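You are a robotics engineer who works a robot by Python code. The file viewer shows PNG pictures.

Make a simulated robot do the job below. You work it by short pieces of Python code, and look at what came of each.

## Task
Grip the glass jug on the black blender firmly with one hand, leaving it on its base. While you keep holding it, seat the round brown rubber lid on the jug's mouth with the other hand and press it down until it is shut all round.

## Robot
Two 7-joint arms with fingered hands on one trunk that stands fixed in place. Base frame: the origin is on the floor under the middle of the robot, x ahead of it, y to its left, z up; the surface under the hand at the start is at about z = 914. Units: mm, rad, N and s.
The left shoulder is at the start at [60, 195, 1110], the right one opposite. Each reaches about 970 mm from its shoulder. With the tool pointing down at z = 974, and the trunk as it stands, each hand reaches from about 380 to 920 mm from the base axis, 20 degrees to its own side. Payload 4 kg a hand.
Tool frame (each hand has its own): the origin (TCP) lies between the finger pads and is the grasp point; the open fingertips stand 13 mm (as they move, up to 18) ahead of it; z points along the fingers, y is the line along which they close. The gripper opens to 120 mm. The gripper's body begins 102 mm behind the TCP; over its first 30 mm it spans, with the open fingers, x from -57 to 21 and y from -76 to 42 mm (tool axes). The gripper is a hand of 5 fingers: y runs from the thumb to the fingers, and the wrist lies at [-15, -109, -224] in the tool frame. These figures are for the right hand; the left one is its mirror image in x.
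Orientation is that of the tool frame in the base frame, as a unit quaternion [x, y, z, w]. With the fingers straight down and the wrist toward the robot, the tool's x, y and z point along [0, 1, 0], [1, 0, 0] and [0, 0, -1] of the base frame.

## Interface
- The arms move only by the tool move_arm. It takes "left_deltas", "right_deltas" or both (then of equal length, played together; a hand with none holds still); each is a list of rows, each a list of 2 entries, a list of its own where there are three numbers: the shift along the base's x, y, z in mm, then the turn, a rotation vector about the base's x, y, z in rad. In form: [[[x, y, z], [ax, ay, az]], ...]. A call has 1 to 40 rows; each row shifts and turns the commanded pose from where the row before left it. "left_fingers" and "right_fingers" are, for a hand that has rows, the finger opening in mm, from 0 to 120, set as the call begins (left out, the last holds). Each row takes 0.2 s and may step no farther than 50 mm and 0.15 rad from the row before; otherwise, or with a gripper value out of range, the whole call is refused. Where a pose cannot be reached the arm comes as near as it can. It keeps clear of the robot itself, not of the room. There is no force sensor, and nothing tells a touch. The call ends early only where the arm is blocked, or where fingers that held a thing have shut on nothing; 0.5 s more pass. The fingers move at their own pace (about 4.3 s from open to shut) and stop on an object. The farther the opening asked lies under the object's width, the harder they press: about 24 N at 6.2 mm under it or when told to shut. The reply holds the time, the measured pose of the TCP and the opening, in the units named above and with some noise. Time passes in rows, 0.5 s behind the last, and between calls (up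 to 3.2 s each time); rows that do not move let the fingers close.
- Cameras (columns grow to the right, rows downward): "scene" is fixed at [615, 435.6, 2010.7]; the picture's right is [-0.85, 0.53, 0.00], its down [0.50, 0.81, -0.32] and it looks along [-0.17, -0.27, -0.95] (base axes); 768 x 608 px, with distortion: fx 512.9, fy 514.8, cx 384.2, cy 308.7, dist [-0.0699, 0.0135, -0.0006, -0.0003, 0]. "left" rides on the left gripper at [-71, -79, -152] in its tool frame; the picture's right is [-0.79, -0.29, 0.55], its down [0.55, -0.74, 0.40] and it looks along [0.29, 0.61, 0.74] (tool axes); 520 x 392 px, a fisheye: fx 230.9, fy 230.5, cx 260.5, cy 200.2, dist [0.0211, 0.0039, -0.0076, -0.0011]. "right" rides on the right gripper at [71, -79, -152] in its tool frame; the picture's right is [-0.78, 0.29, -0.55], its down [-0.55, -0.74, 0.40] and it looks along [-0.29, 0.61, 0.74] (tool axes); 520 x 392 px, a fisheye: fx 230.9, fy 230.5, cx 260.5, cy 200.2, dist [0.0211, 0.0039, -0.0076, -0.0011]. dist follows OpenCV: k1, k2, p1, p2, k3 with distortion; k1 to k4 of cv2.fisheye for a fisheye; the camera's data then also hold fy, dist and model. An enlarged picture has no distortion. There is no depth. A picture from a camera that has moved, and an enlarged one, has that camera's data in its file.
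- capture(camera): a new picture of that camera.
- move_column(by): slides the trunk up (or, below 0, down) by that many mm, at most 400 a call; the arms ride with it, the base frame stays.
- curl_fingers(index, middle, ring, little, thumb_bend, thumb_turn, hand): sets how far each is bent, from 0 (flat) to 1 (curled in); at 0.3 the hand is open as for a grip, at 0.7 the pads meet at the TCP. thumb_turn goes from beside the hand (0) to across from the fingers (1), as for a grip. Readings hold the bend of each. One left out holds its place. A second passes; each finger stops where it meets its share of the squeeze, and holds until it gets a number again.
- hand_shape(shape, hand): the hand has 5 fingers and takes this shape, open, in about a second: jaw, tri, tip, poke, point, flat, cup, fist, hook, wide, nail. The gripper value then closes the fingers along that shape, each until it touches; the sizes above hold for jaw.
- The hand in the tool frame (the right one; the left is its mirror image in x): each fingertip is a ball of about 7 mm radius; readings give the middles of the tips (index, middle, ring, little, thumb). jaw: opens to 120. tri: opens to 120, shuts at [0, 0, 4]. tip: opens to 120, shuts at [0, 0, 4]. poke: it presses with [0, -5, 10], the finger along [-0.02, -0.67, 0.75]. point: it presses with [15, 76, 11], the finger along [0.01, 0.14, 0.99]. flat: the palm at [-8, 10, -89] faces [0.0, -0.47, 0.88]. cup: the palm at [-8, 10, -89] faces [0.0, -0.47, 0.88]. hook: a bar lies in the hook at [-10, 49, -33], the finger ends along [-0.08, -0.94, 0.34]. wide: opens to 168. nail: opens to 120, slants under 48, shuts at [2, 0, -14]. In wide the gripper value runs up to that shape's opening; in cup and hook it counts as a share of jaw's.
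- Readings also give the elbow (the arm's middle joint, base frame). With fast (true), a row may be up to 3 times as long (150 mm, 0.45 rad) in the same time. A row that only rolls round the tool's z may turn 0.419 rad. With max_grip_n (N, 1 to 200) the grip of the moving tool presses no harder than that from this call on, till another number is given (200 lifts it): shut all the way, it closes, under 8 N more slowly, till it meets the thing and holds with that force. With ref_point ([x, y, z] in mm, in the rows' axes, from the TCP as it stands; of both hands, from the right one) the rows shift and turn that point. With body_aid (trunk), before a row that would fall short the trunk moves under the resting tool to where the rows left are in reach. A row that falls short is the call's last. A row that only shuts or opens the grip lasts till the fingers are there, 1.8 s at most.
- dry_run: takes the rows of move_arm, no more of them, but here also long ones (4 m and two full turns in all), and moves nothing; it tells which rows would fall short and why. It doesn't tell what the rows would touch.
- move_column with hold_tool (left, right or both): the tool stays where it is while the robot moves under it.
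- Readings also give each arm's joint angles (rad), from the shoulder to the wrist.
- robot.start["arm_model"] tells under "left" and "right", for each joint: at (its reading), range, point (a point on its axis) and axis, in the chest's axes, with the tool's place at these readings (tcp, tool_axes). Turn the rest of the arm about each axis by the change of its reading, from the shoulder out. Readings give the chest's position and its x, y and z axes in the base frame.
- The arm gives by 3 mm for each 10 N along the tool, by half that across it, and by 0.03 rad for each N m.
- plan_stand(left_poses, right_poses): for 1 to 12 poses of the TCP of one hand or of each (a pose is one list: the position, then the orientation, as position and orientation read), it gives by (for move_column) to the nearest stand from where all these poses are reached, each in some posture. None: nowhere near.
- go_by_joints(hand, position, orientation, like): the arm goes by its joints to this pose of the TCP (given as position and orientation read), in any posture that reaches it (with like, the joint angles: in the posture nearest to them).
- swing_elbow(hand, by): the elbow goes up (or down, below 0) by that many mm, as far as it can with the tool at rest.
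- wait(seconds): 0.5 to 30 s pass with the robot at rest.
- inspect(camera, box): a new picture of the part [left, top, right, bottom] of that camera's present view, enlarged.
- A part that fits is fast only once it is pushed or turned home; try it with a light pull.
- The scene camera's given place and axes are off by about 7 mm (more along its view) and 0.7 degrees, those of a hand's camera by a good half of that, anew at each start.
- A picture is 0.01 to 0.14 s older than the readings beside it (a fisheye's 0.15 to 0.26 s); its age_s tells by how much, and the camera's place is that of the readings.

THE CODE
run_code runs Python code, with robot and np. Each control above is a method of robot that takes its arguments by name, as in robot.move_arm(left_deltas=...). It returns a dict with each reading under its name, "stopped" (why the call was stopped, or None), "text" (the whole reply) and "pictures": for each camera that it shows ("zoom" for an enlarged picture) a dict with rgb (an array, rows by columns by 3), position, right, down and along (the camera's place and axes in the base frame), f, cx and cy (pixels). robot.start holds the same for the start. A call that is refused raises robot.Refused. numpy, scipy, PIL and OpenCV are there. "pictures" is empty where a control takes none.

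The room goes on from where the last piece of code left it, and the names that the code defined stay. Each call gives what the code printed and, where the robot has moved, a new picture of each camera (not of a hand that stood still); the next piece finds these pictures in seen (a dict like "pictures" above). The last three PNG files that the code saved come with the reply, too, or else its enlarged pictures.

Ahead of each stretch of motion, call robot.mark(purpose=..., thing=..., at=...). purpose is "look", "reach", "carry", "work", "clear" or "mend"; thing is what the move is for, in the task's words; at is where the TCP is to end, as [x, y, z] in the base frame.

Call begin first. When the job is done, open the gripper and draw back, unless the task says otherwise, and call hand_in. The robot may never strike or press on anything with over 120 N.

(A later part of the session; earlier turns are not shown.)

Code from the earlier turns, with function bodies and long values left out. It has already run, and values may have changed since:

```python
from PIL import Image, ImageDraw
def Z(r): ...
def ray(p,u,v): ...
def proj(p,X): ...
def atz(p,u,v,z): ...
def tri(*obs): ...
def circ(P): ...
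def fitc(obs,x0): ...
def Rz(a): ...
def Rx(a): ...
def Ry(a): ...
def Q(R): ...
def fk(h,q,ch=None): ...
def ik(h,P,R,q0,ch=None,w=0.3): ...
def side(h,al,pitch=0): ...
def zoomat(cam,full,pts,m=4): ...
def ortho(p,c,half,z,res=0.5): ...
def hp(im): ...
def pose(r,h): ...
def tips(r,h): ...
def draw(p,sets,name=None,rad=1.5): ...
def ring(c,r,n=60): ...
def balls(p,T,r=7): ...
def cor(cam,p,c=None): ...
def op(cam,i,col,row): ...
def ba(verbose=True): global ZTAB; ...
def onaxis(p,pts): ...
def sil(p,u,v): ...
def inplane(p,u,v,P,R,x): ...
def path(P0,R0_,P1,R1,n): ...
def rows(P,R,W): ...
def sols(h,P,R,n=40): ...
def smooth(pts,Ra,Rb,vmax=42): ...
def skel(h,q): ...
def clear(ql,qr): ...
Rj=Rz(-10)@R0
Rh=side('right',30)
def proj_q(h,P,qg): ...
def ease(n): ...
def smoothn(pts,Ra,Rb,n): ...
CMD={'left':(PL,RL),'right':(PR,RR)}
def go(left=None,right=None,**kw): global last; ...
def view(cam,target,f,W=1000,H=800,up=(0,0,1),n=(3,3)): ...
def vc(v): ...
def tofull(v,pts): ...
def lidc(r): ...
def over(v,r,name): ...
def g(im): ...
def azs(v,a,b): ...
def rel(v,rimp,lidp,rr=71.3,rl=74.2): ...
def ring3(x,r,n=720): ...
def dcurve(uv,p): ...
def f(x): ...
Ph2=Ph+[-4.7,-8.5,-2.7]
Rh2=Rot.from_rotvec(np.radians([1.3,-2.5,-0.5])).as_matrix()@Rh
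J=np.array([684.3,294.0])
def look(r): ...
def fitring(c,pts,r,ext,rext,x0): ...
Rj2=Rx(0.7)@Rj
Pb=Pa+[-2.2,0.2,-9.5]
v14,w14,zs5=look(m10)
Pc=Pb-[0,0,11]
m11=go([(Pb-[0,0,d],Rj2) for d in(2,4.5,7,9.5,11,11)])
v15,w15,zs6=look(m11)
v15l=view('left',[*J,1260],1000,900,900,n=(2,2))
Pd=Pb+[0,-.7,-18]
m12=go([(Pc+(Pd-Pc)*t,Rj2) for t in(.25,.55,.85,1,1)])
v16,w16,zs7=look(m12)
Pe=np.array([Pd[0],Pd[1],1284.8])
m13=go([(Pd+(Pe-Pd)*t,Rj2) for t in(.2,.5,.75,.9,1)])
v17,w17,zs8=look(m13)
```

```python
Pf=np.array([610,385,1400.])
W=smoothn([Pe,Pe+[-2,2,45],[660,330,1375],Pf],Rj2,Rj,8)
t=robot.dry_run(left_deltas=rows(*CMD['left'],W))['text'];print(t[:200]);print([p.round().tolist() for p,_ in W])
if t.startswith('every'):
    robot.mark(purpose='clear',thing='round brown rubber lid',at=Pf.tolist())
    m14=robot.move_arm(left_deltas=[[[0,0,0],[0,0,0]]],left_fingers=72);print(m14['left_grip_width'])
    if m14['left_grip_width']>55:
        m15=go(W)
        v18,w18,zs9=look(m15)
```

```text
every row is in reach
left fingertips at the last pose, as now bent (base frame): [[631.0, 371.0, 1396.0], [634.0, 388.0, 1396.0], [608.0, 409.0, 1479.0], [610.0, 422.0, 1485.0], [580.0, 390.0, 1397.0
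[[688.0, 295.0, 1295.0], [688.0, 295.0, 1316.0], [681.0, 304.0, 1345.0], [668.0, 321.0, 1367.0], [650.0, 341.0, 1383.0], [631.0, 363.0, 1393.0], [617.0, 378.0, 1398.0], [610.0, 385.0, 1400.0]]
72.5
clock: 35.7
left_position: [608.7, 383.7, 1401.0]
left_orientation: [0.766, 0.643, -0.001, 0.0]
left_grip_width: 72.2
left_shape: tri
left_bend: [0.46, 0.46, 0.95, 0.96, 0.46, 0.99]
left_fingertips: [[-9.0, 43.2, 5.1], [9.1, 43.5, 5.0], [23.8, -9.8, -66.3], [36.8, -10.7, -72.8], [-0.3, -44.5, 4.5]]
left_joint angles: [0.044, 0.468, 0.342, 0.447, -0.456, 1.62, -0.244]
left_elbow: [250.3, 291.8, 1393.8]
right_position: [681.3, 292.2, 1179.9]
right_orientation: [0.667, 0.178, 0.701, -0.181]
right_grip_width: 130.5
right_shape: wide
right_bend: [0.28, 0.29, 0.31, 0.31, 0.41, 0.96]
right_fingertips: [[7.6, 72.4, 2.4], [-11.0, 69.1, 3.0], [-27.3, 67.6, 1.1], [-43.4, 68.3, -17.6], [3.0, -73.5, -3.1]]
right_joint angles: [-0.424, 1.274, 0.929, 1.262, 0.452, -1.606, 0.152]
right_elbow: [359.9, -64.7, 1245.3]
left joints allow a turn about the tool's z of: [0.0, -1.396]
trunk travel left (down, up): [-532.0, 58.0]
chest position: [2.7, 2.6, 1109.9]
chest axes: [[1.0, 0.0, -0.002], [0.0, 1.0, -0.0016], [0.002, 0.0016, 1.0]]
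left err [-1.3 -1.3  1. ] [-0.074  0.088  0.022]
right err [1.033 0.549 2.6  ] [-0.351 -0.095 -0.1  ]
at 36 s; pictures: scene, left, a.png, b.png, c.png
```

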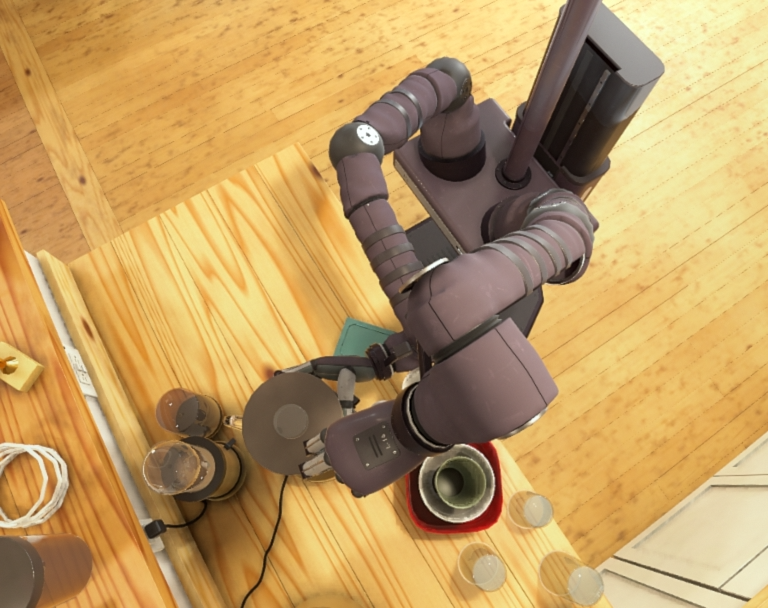

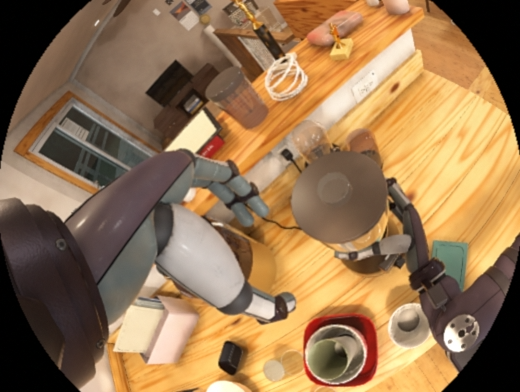

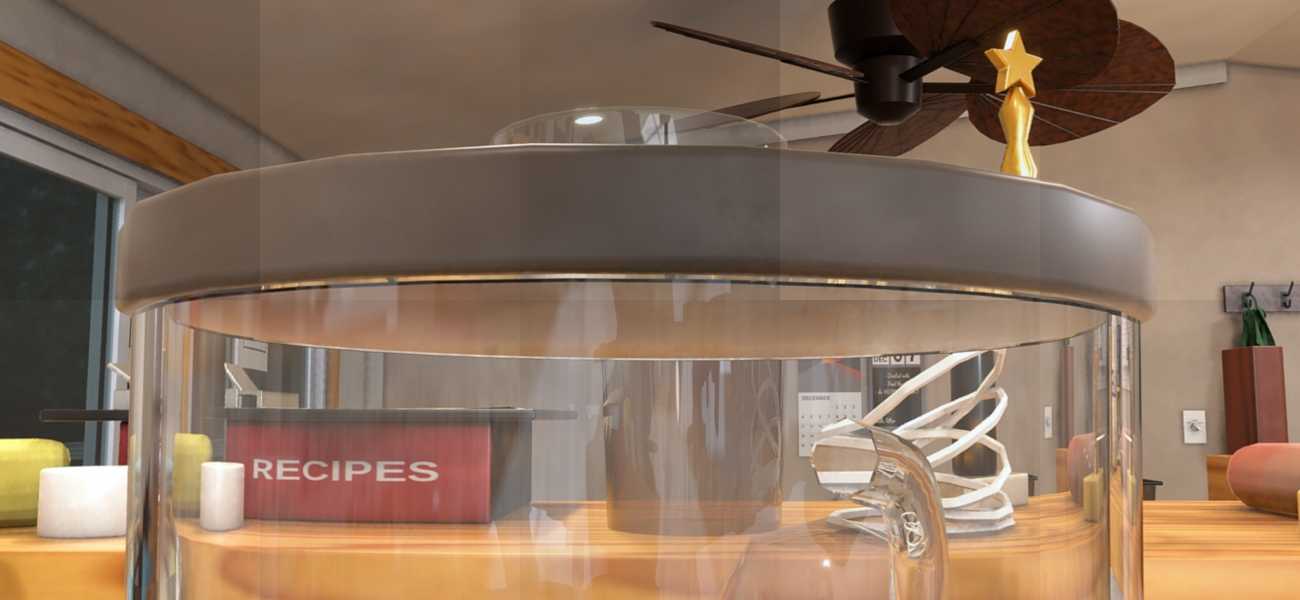

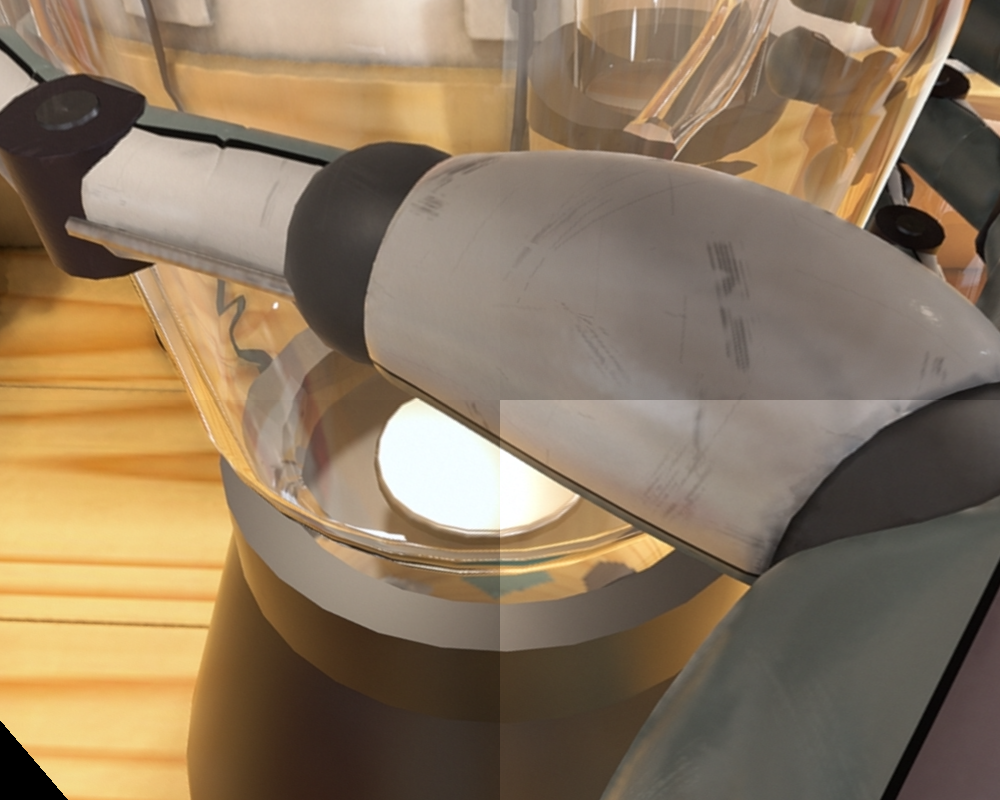

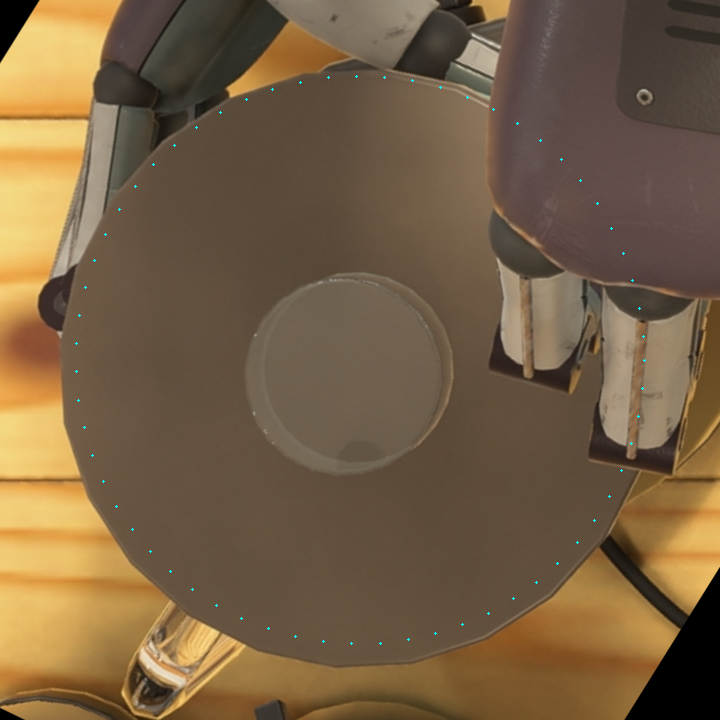

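```python
Pz=np.array([578,205,1180.])
W=smoothn([Ph2,Ph2-Rh[:,2]*60,Pz],Rh2,Rh,8)
t=robot.dry_run(right_deltas=rows(*CMD['right'],W))['text'];print(t[:60])
if t.startswith('every'):
    robot.mark(purpose='clear',thing='glass jug',at=Pz.tolist())
    m16=robot.move_arm(right_deltas=[[[0,0,0],[0,0,0]]],right_fingers=168);print(m16['right_grip_width'],m16['right_fingertips'])
    if m16['right_grip_width']>155:
        m17=go(right=W)
        v19=view('right',[*J,1120],550,900,1000,n=(3,3));Image.fromarray(v19['rgb']).save('a.png')
        v20=view('right',[*J,1255],1900,1300,500,n=(3,1));Image.fromarray(v20['rgb']).save('b.png')
        v21=view('left',[*J,1090],1000,900,1000,n=(2,2));Image.fromarray(v21['rgb']).save('c.png')
```

```text
every row is in reach
right fingertips at the last pose, as 
166.5 [[5.3, 91.2, -12.7], [-10.6, 90.8, -12.0], [-27.2, 92.0, -16.8], [-45.2, 90.8, -36.3], [-0.1, -91.0, -16.6]]
clock: 39.5
left_position: [608.9, 383.7, 1400.8]
left_orientation: [0.766, 0.643, -0.001, 0.0]
left_grip_width: 72.2
left_shape: tri
left_bend: [0.46, 0.46, 0.95, 0.96, 0.46, 0.99]
left_fingertips: [[-9.0, 43.2, 5.1], [9.1, 43.5, 5.0], [23.8, -9.8, -66.3], [36.8, -10.7, -72.8], [-0.3, -44.5, 4.5]]
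left_joint angles: [0.044, 0.475, 0.346, 0.433, -0.461, 1.627, -0.248]
left_elbow: [251.8, 290.5, 1390.5]
right_position: [579.4, 206.2, 1181.6]
right_orientation: [0.682, 0.184, 0.684, -0.183]
right_grip_width: 167.9
right_shape: wide
right_bend: [0.17, 0.19, 0.17, 0.04, 0.0, 1.0]
right_fingertips: [[5.3, 91.2, -12.7], [-10.6, 90.8, -12.0], [-27.2, 92.0, -16.8], [-45.2, 90.8, -36.3], [-0.6, -90.7, -16.2]]
right_joint angles: [-0.262, 1.037, 1.011, 1.812, 0.623, -1.847, 0.267]
right_elbow: [357.1, -143.7, 1301.6]
right joints allow a turn about the tool's z of: [3.84, -4.712]
trunk travel left (down, up): [-532.0, 58.0]
chest position: [2.7, 2.1, 1109.5]
chest axes: [[1.0, 0.0, -0.002], [0.0, 1.0, -0.0012], [0.002, 0.0012, 1.0]]
left err [-1.1 -1.3  0.8] [-0.074  0.088  0.022]
right err [1.4 1.2 1.6] [-0.036 -0.177  0.077]
at 39 s; pictures: scene, right, a.png, b.png, c.png
```

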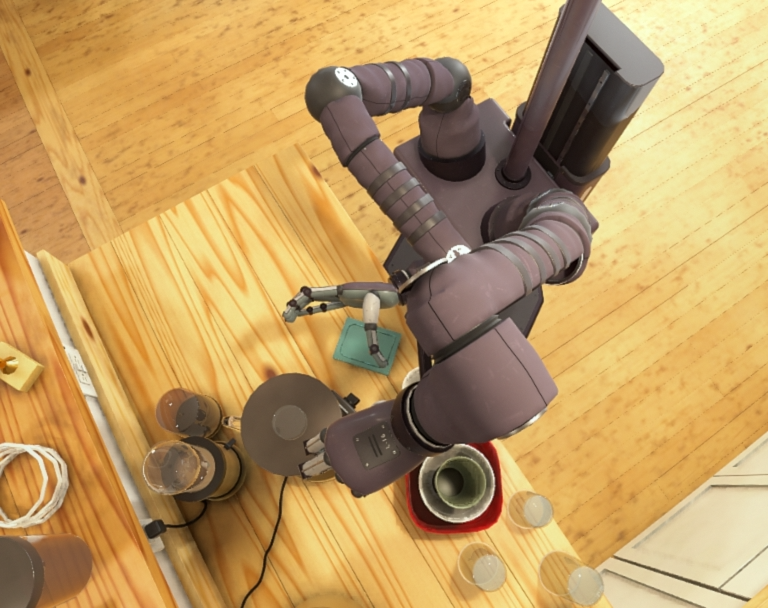

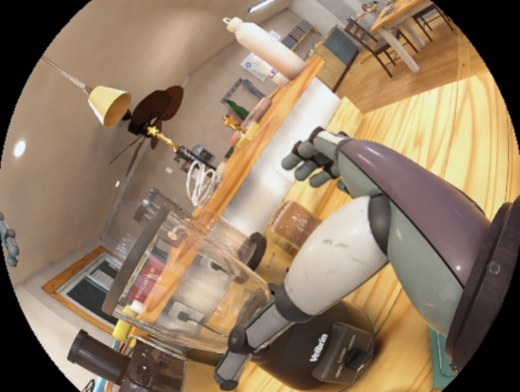

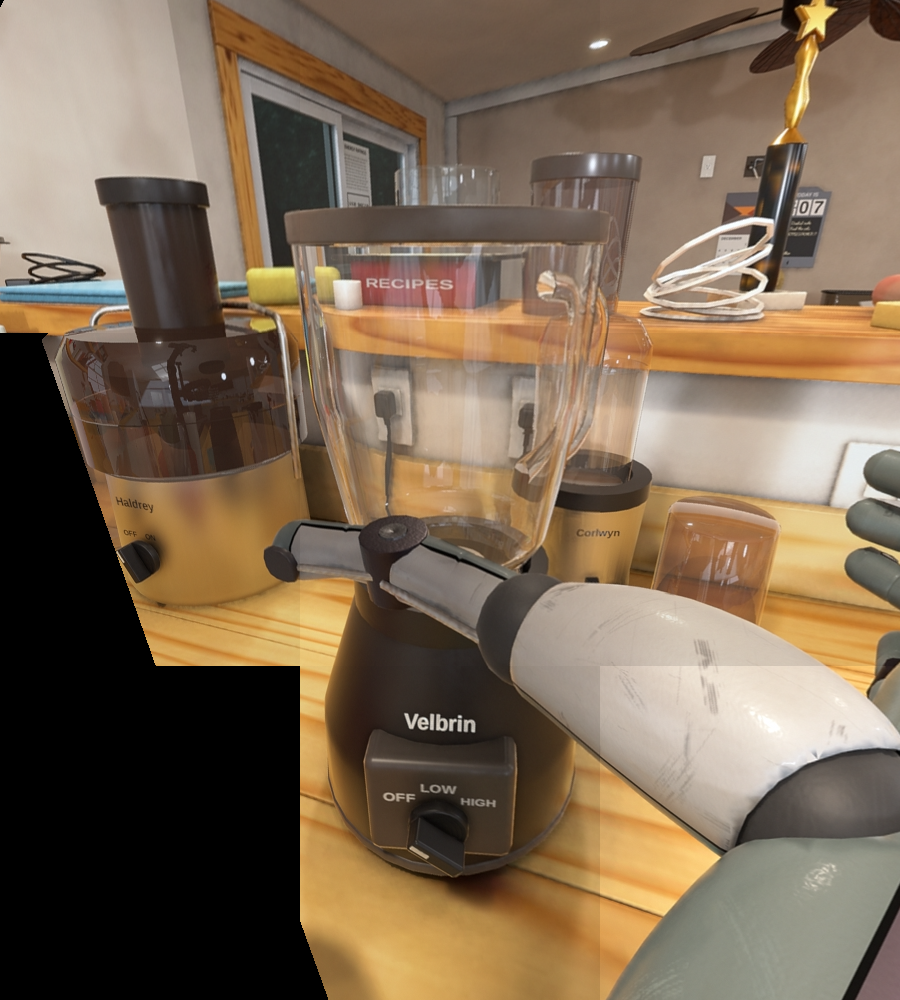

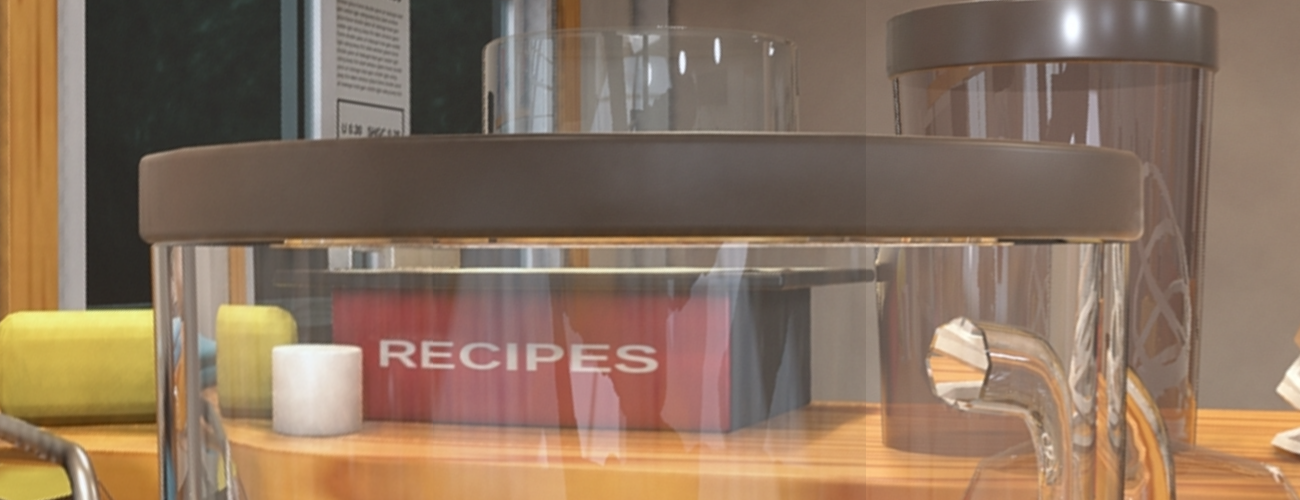

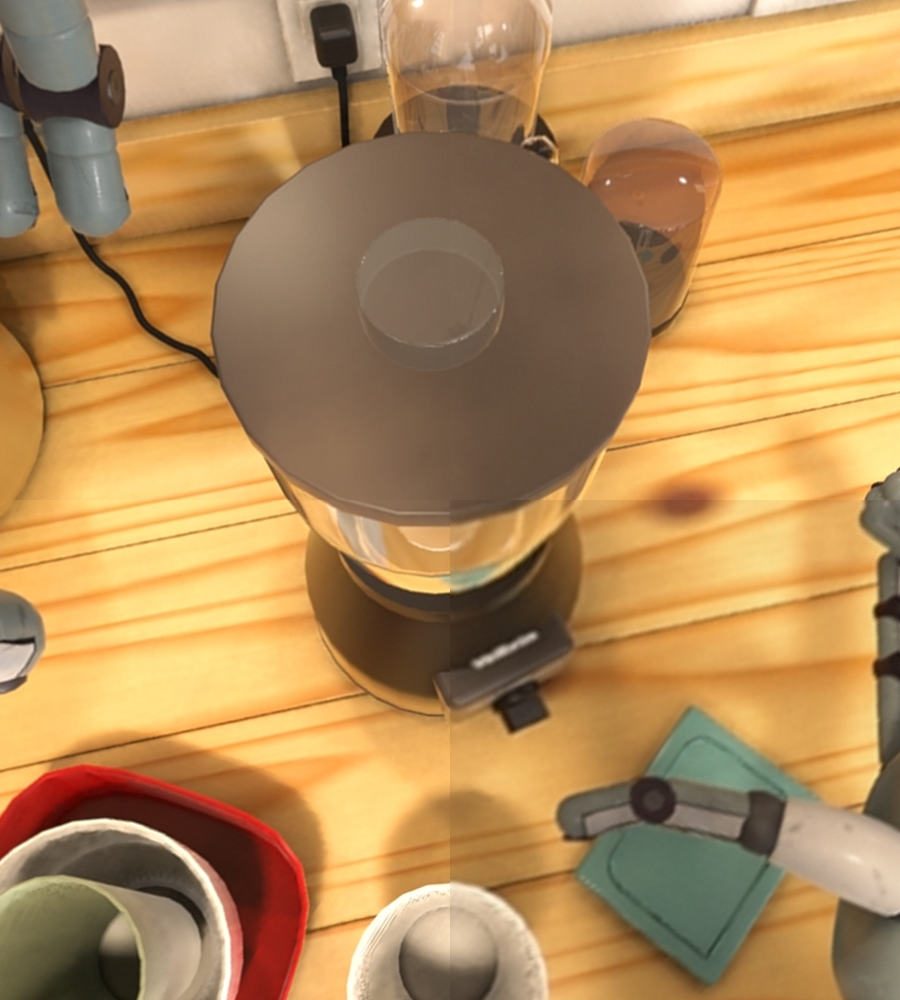

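Request:
hand_in()

```text
Handed in.
```

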